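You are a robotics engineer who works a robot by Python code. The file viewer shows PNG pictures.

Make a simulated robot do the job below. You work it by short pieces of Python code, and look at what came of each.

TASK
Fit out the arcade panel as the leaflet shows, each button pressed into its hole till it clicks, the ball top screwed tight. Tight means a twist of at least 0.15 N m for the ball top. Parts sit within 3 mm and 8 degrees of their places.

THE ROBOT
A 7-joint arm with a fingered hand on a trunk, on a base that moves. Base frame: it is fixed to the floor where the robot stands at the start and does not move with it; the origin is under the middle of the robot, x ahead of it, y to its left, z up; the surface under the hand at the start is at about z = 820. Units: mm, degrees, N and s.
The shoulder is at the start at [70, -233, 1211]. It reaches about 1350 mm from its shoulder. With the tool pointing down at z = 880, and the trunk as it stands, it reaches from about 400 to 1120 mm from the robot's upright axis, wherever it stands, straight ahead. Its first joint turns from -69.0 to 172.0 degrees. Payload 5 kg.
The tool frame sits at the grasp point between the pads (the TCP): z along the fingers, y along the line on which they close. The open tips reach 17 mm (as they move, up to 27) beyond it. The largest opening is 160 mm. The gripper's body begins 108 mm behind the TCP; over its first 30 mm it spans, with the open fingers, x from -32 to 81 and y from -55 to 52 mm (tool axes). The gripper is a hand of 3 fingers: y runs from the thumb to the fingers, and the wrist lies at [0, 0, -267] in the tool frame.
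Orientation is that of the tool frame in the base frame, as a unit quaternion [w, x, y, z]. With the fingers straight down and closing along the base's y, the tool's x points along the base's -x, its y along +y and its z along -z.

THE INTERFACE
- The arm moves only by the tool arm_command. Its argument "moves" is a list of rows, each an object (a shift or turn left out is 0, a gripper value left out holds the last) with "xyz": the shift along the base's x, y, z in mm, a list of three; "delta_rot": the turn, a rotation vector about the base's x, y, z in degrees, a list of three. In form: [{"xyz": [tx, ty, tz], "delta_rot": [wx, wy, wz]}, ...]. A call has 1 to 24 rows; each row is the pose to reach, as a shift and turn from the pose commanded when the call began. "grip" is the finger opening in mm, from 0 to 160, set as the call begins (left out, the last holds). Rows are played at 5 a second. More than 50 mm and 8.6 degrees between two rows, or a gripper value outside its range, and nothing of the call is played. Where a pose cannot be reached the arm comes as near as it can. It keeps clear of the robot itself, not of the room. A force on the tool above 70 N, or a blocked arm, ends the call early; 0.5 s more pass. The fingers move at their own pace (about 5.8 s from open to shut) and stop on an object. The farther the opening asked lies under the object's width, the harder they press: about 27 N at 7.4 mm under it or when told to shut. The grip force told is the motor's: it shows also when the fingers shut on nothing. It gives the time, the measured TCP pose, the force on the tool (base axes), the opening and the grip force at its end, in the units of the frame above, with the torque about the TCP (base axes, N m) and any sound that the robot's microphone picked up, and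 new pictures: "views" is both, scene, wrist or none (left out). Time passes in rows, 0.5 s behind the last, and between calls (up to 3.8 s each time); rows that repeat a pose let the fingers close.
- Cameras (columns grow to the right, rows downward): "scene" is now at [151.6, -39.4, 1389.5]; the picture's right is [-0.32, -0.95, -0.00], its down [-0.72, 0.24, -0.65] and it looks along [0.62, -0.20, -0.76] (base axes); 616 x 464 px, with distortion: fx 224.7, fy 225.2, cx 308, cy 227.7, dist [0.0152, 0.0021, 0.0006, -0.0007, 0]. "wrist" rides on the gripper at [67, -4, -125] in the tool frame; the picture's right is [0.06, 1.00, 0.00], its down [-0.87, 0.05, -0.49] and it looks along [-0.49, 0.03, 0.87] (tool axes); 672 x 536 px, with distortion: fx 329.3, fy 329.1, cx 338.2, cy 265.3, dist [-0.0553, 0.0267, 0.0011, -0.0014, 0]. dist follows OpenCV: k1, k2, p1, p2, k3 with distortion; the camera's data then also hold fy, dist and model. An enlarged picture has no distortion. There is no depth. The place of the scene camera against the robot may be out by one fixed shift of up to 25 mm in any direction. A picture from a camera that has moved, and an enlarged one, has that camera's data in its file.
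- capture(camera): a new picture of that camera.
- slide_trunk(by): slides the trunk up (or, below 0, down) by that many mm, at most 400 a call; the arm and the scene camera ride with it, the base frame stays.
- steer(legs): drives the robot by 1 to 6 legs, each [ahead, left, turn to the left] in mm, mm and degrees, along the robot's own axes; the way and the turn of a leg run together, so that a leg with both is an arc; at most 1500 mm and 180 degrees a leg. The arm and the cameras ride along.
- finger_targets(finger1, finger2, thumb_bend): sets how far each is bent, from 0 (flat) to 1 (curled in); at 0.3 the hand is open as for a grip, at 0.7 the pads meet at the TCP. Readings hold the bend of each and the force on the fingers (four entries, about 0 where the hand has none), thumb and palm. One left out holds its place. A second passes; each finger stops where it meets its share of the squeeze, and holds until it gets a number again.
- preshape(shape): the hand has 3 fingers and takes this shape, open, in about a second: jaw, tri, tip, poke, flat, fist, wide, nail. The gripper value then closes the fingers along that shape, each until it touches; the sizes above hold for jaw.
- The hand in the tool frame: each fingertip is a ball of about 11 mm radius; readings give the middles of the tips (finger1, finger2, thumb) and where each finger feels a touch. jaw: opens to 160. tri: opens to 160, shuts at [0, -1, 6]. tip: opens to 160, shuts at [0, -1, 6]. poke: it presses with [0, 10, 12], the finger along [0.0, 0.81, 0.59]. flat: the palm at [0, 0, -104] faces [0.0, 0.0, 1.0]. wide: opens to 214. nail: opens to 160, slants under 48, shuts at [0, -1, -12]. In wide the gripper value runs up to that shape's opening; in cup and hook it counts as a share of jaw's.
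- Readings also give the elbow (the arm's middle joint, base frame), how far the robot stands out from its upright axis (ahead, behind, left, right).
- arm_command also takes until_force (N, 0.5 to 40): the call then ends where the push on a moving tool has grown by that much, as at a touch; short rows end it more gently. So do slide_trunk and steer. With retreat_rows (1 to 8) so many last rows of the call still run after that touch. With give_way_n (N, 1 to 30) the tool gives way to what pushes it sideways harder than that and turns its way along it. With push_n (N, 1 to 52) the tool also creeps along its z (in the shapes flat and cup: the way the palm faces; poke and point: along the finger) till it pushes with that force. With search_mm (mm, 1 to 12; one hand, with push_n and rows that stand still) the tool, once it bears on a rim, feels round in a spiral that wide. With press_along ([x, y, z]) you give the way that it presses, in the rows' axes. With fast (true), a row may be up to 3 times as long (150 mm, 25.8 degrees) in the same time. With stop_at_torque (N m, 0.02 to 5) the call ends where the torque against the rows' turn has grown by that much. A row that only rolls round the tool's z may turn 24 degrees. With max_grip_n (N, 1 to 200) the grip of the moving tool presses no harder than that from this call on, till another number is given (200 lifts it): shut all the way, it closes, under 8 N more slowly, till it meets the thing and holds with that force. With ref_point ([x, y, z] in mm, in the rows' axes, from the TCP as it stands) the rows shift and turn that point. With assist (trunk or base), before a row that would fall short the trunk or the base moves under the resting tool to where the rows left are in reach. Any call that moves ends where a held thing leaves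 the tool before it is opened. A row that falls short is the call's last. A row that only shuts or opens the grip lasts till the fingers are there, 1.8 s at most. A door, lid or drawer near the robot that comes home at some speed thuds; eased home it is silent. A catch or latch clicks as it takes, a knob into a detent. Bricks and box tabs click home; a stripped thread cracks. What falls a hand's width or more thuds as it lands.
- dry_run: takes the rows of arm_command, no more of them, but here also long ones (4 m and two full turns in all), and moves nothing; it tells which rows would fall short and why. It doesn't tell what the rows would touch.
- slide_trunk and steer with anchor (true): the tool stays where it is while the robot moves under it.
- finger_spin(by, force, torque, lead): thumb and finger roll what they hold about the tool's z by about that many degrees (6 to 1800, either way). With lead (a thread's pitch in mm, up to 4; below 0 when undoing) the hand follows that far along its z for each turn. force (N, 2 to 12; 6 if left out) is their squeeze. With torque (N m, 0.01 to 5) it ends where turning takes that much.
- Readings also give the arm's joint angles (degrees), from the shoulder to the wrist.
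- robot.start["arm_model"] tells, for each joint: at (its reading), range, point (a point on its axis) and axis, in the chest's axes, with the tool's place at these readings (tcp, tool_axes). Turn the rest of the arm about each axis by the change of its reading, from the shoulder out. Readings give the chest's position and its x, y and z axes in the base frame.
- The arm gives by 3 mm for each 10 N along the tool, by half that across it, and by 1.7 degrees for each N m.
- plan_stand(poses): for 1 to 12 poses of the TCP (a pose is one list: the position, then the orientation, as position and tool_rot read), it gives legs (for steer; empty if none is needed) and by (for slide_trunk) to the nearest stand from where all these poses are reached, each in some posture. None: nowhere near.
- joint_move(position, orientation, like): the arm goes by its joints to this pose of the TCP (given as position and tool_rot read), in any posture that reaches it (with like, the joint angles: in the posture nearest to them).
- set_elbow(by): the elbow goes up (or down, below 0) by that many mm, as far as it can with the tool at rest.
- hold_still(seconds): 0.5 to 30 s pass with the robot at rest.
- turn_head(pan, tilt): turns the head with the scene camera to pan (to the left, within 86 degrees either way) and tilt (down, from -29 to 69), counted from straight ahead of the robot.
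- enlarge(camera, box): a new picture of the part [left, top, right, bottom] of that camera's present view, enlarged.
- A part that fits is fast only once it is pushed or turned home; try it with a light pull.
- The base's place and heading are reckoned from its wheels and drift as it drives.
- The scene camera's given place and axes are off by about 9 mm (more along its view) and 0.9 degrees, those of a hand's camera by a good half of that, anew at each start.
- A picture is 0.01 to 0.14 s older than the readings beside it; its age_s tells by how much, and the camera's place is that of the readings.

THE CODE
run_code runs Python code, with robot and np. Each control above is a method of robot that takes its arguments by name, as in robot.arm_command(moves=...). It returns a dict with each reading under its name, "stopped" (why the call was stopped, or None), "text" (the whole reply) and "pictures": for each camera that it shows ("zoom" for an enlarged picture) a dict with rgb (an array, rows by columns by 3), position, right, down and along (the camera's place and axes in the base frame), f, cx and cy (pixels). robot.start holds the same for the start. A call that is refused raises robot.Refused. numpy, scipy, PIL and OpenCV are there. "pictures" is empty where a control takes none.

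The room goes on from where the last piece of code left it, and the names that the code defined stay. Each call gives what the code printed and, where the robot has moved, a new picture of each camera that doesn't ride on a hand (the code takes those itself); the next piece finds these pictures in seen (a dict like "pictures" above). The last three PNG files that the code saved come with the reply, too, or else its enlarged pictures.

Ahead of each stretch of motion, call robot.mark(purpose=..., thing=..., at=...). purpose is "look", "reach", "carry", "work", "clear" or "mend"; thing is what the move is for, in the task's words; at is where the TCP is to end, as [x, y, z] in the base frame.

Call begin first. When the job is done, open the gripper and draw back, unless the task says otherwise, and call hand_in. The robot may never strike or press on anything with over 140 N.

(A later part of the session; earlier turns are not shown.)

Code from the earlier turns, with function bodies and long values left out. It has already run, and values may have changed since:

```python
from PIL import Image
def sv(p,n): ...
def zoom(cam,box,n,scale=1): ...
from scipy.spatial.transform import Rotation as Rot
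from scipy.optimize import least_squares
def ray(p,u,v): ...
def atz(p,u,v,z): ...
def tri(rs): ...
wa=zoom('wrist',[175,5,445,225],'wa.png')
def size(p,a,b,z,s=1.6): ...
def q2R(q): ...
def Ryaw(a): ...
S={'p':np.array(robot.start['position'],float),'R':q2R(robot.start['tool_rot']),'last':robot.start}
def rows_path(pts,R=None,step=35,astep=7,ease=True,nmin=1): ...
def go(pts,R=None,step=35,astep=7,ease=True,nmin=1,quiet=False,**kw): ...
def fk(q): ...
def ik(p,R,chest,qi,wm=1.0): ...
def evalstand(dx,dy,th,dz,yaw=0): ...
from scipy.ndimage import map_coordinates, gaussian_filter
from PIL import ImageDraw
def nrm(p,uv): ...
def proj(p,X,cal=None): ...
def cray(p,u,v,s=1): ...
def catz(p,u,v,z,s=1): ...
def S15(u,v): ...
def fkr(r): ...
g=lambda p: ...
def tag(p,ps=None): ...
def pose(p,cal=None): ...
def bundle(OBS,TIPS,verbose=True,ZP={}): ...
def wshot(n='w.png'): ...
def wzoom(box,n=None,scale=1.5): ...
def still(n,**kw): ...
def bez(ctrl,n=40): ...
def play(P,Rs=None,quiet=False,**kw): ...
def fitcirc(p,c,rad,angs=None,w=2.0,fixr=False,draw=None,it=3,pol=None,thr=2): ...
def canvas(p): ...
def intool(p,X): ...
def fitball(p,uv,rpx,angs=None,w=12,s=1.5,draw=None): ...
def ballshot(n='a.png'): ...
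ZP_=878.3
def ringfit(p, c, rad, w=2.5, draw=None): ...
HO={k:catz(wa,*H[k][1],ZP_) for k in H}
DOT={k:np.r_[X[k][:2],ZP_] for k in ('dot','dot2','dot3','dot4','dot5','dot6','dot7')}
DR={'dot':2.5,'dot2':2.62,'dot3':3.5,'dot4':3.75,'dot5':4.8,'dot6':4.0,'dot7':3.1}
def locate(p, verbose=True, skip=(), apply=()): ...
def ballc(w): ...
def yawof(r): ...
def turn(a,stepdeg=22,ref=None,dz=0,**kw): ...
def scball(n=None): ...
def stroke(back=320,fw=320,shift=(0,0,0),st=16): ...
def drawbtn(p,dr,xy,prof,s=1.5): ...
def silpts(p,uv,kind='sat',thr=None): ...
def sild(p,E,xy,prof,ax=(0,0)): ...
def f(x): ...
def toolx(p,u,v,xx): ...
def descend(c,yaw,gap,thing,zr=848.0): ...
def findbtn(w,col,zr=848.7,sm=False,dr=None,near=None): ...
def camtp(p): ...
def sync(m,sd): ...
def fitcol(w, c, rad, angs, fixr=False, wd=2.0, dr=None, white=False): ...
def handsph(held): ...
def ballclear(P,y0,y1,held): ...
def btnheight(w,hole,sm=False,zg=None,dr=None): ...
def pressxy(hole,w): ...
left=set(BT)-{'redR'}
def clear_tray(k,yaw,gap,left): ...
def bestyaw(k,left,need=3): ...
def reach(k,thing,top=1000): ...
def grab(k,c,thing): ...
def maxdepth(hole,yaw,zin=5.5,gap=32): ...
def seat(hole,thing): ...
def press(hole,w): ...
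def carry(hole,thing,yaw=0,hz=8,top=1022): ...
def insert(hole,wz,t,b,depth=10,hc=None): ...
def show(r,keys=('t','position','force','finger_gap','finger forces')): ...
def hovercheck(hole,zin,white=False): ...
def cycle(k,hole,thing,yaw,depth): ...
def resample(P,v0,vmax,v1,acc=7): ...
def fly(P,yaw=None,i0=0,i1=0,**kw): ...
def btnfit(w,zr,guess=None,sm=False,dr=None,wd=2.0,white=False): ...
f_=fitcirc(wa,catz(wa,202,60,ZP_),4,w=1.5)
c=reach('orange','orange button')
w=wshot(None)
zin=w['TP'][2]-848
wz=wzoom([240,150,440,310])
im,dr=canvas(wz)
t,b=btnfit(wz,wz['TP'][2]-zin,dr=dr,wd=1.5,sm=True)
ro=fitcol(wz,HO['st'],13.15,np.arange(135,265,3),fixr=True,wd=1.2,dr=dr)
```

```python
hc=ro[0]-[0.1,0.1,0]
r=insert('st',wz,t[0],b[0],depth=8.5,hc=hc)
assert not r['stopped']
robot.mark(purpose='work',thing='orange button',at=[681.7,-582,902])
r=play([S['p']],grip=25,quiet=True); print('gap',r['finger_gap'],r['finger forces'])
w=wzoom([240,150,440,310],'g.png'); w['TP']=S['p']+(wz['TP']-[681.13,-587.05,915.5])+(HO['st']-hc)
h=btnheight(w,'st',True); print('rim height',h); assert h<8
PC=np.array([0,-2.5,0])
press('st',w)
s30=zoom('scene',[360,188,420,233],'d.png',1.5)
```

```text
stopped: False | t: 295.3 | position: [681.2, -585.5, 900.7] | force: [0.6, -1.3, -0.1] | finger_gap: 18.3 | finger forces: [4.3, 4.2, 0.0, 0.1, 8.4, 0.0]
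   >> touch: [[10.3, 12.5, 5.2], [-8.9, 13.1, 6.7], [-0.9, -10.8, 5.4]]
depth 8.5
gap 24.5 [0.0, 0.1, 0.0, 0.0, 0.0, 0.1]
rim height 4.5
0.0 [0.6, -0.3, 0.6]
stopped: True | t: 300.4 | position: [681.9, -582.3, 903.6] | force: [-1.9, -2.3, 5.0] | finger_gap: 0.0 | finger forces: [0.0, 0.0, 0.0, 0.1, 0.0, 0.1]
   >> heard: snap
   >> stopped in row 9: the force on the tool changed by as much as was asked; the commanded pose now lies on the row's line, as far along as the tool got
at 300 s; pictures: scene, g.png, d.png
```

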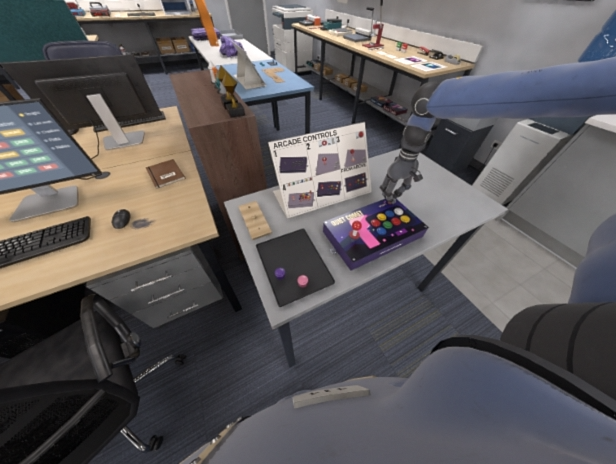

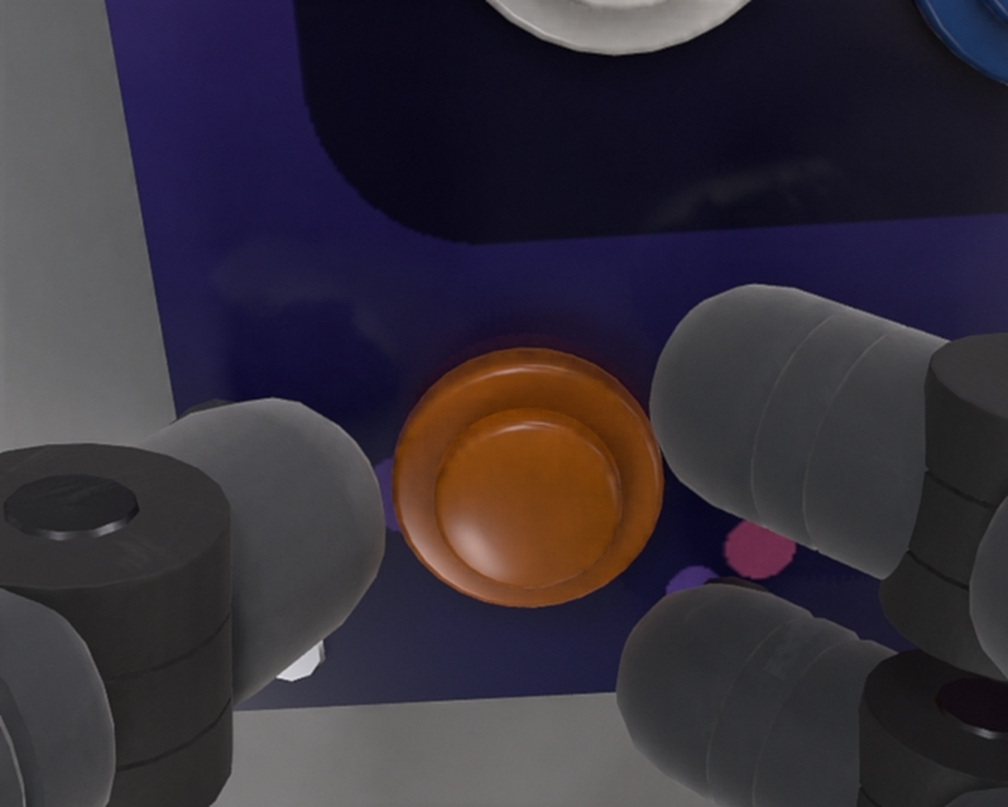

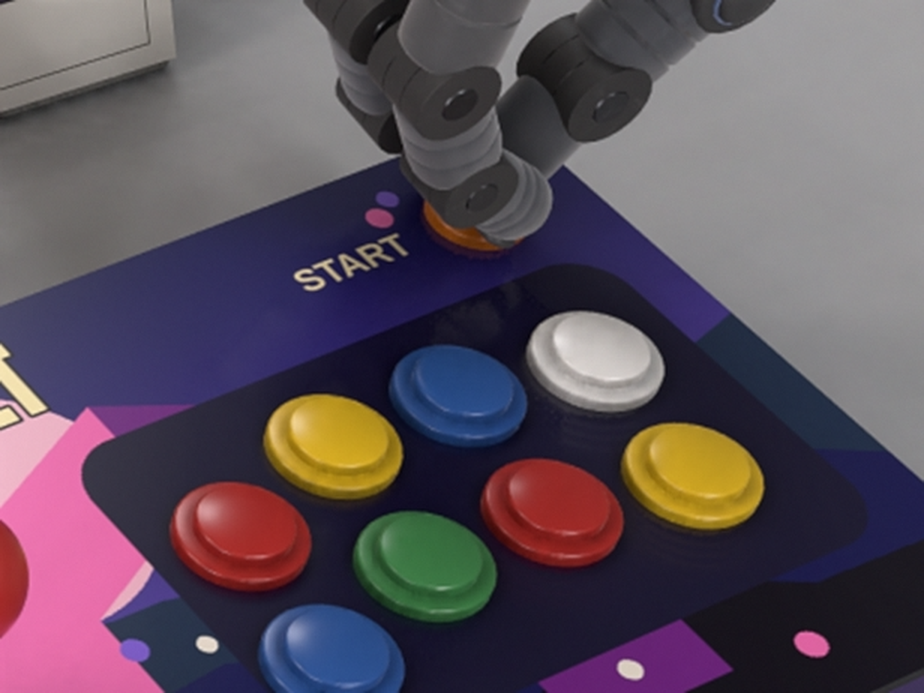

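```python
robot.mark(purpose='clear',thing='arcade panel',at=[590,-580,1060])
p0=S['p'].copy()
r=fly(resample(bez([p0,p0+[0,0,90],[590,-580,1060]]),8,20,4,acc=5),grip=110)
S['last']=robot.hold_still(seconds=0.5); print(S['last']['finger_gap'])
wf=wshot(None); w=wzoom([280,70,620,342],'a.png'); locate(wf,apply=[w])
for k in HO: print(k,btnheight(w,k,k=='st'))
s1=zoom('scene',[318,192,434,279],'d.png',1.6)
s2=zoom('scene',[338,214,378,244],'e.png',1.5)
```

```text
stopped: False | t: 303.5 | position: [591.1, -579.3, 1059.3] | force: [-0.4, -0.4, -0.6] | finger_gap: 108.8 | finger forces: [0.0, 0.0, 0.0, 0.0, 0.0, 0.0]
108.8
locate ['dot2', 'dot3', 'dot4', 'dot5', 'dot6', 'dot7', 'dot8'] rms 0.28 TP [ 590.56 -579.05 1059.7 ] d [ 0.02  0.78 -0.06  0.1  -0.09  0.11] sd [0.49 0.46 0.37 0.14 0.15 0.04]
f1 3.9
f2 4.1
f3 3.6
f4 4.0
n1 3.8
n2 4.2
n3 4.2
n4 4.3
st 3.2
at 304 s; pictures: scene, a.png, d.png, e.png
```

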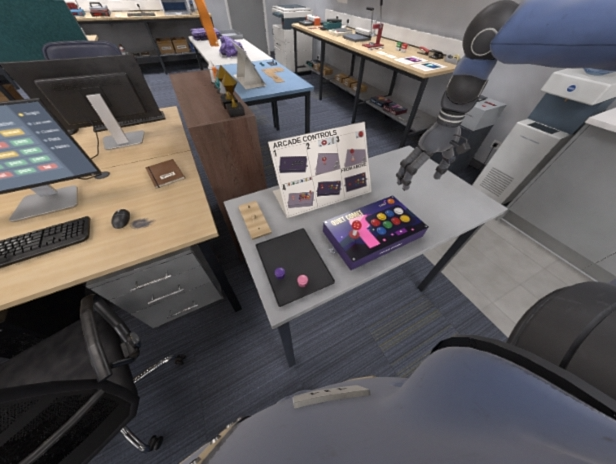

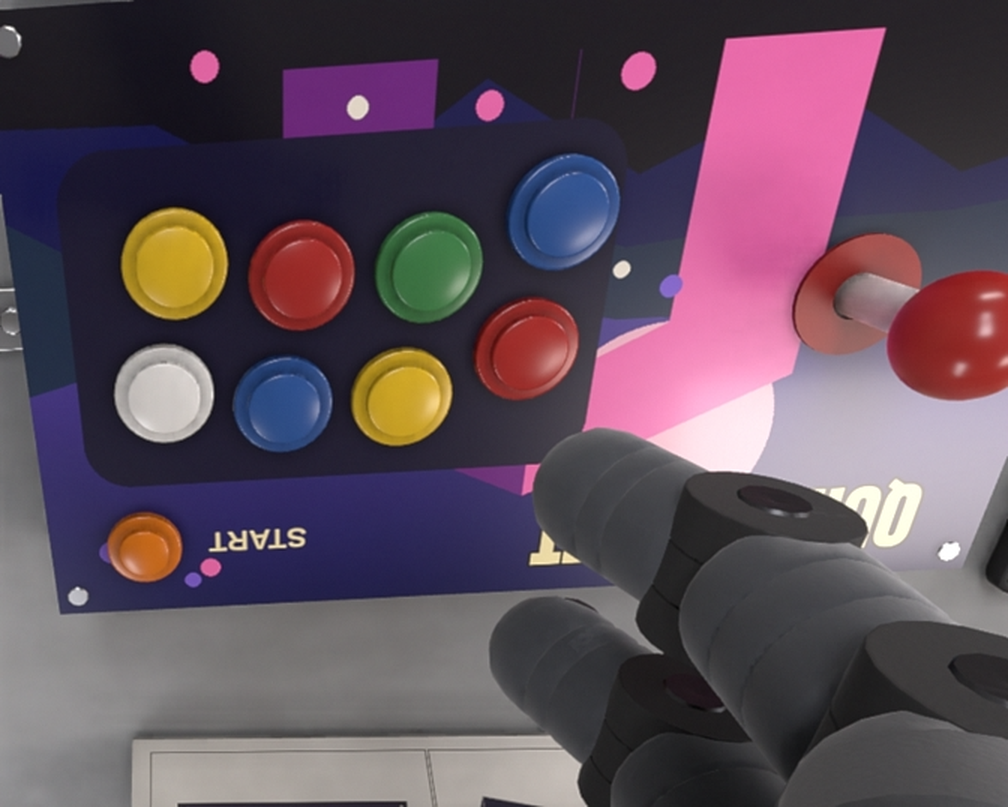

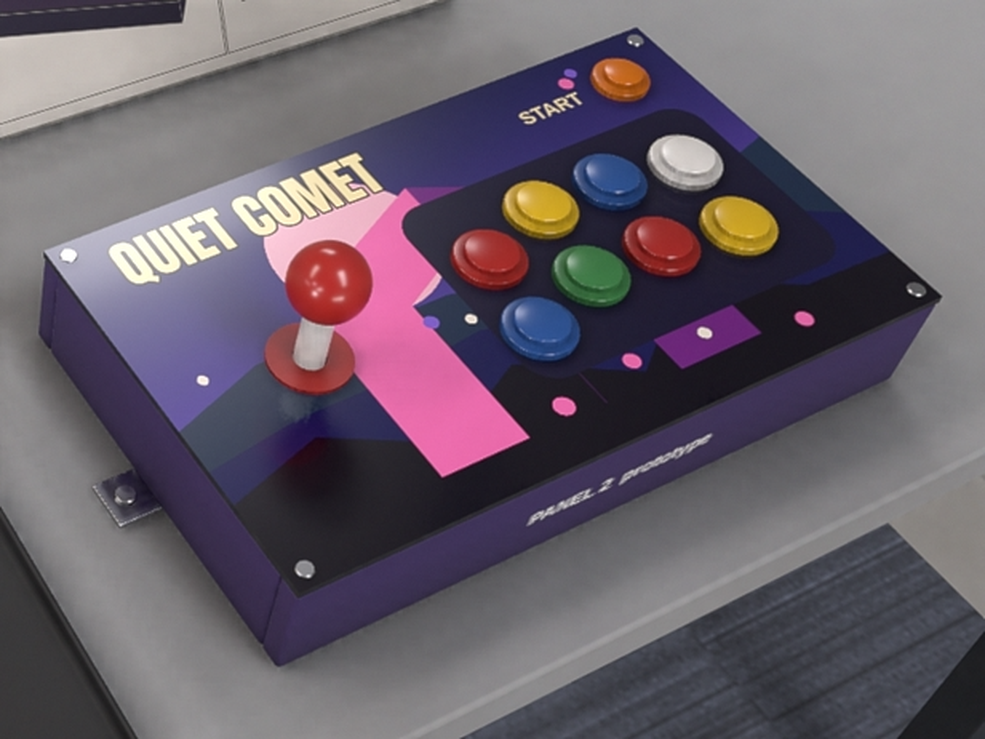

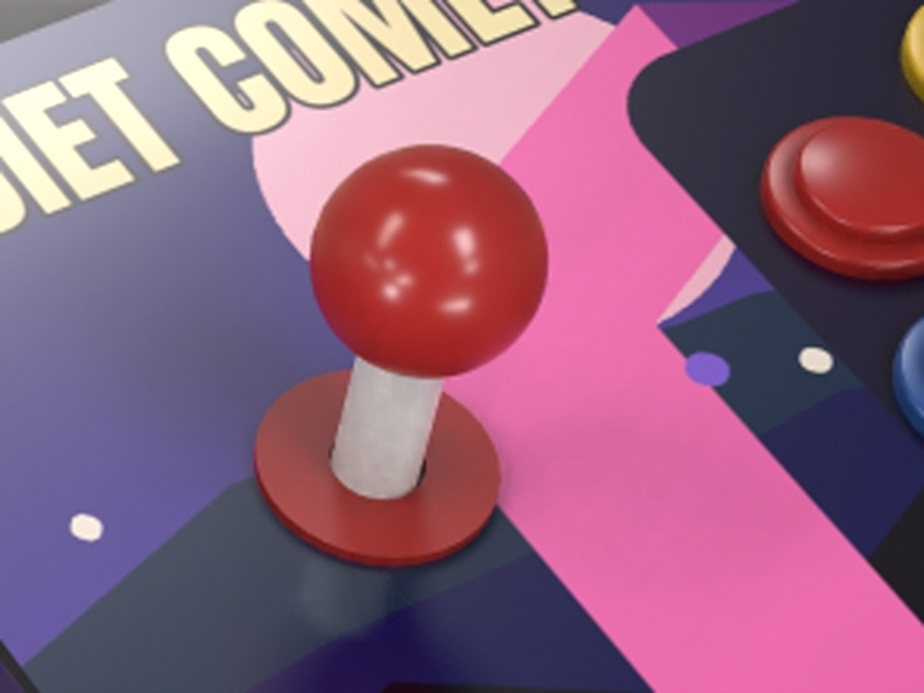

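```python
sz=robot.enlarge(camera='scene',box=[360,196,420,241])['pictures']['zoom']
c=ray(s1,471/1.6,319/1.6); 
UV1={'dot2':(471,319),'dot3':(431,323),'dot4':(566,84),'dot5':(564,406),'dot6':(631,360),'dot7':(705,333),'dot8':(804,319)}
q=dict(sz); q['TR']=None
Rc0=np.array([sz['right'],sz['down'],sz['along']]).T; U_,_,Vt=np.linalg.svd(Rc0); Rc0=U_@Vt
def mk(x):
    Rc=Rot.from_rotvec(x[3:],degrees=True).as_matrix()@Rc0; q=dict(sz); q.update(position=sz['position']+x[:3],right=Rc[:,0],down=Rc[:,1],along=Rc[:,2]); return q
C=np.array([DOT[k] for k in UV1]); U=np.array([(np.array(v)/1.6-[s1['cx'],s1['cy']])/s1['f']*sz['f']+[sz['cx'],sz['cy']] for v in UV1.values()])
for it in range(2):
    s=least_squares(lambda x: np.r_[((proj(mk(x),C)-U)/0.2).ravel(),x[:3]/15,x[3:]/1],np.zeros(6)); q=mk(s.x)
    U=np.array([proj(q,fitcirc(q,DOT[k],DR[k],w=1.5)[0])[0] for k in UV1])
print(s.x,np.abs(s.fun[:-6]).mean()*0.2)
im=Image.fromarray(sz['rgb']).resize((1232,924),Image.LANCZOS); dr=ImageDraw.Draw(im)
g_=gaussian_filter(sz['rgb'].astype(float).max(2),0.6)
for k in HO:
    rr=13.65 if k=='st' else 16.6; a0=np.degrees(np.arctan2(*(q['position']-HO[k])[[1,0]])); out=[]
    for side in (0,180):
        A=np.radians(a0+side+np.arange(-60,61,4)); best=[]
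        if side: A=A[np.abs(np.arange(-60,61,4))>35]
        for z in np.arange(876,886,0.1):
            v=[map_coordinates(g_,proj(q,np.c_[HO[k][0]+(rr+d)*np.cos(A),HO[k][1]+(rr+d)*np.sin(A),z+0*A]).T[::-1],order=1).mean() for d in (-.3,.3)]; best.append((v[0]-v[1],z))
        out.append(round(float(max(best)[1]-ZP_),1))
    print(k,'rim underside, top above panel',out); drawbtn(q,dr,HO[k],[(rr,ZP_)],s=2)
im.save('a.png')
```

```text
[-10.43   9.82  -5.38  -0.76  -0.1   -0.57] 0.024390222947451842
f1 rim underside, top above panel [-0.1, 3.1]
f2 rim underside, top above panel [3.2, 3.2]
f3 rim underside, top above panel [3.1, 3.0]
f4 rim underside, top above panel [0.0, 3.1]
n1 rim underside, top above panel [-0.1, 3.0]
n2 rim underside, top above panel [3.0, 3.0]
n3 rim underside, top above panel [-0.1, 3.1]
n4 rim underside, top above panel [-0.1, 3.1]
st rim underside, top above panel [0.1, 3.0]
at 304 s; pictures: a.png
```

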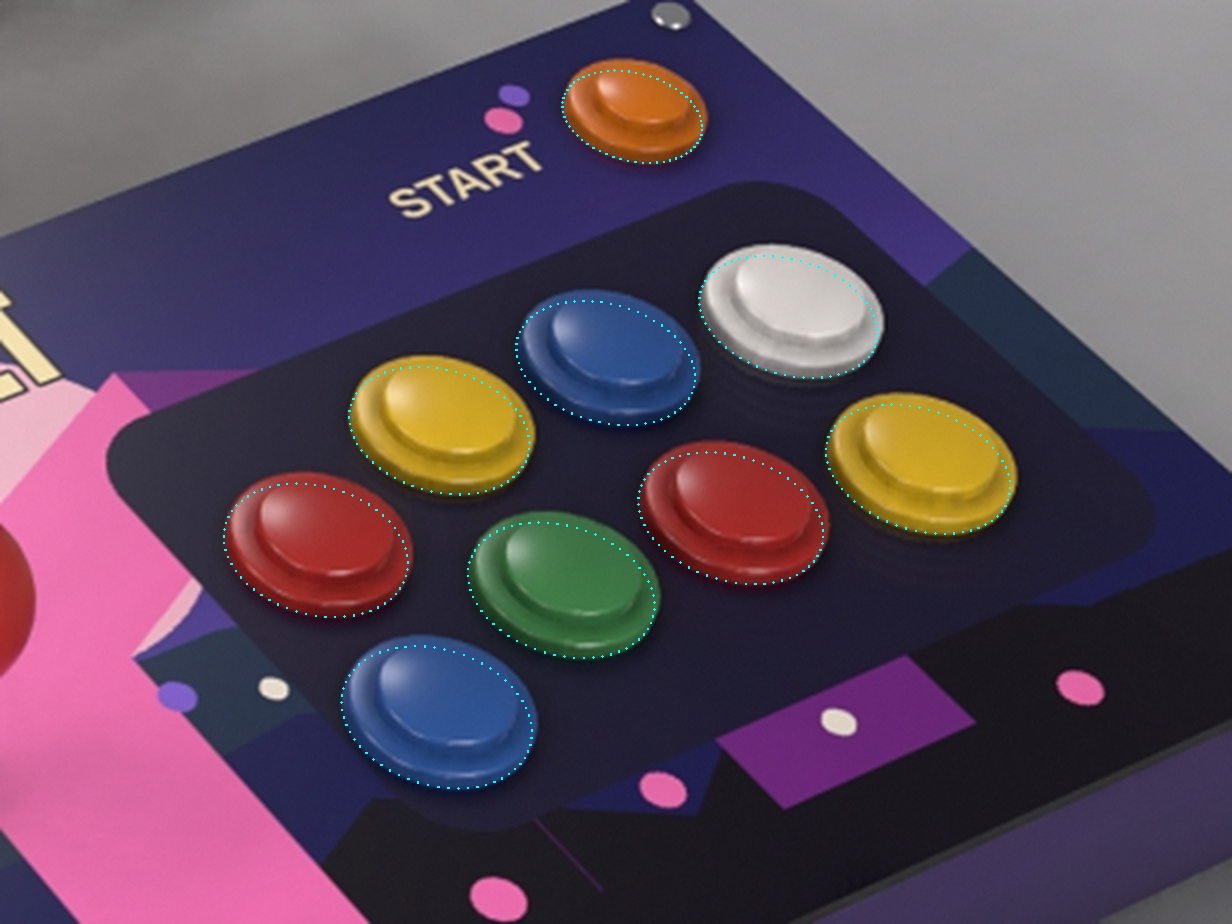

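Request:
hand_in()

```text
Handed in.
```

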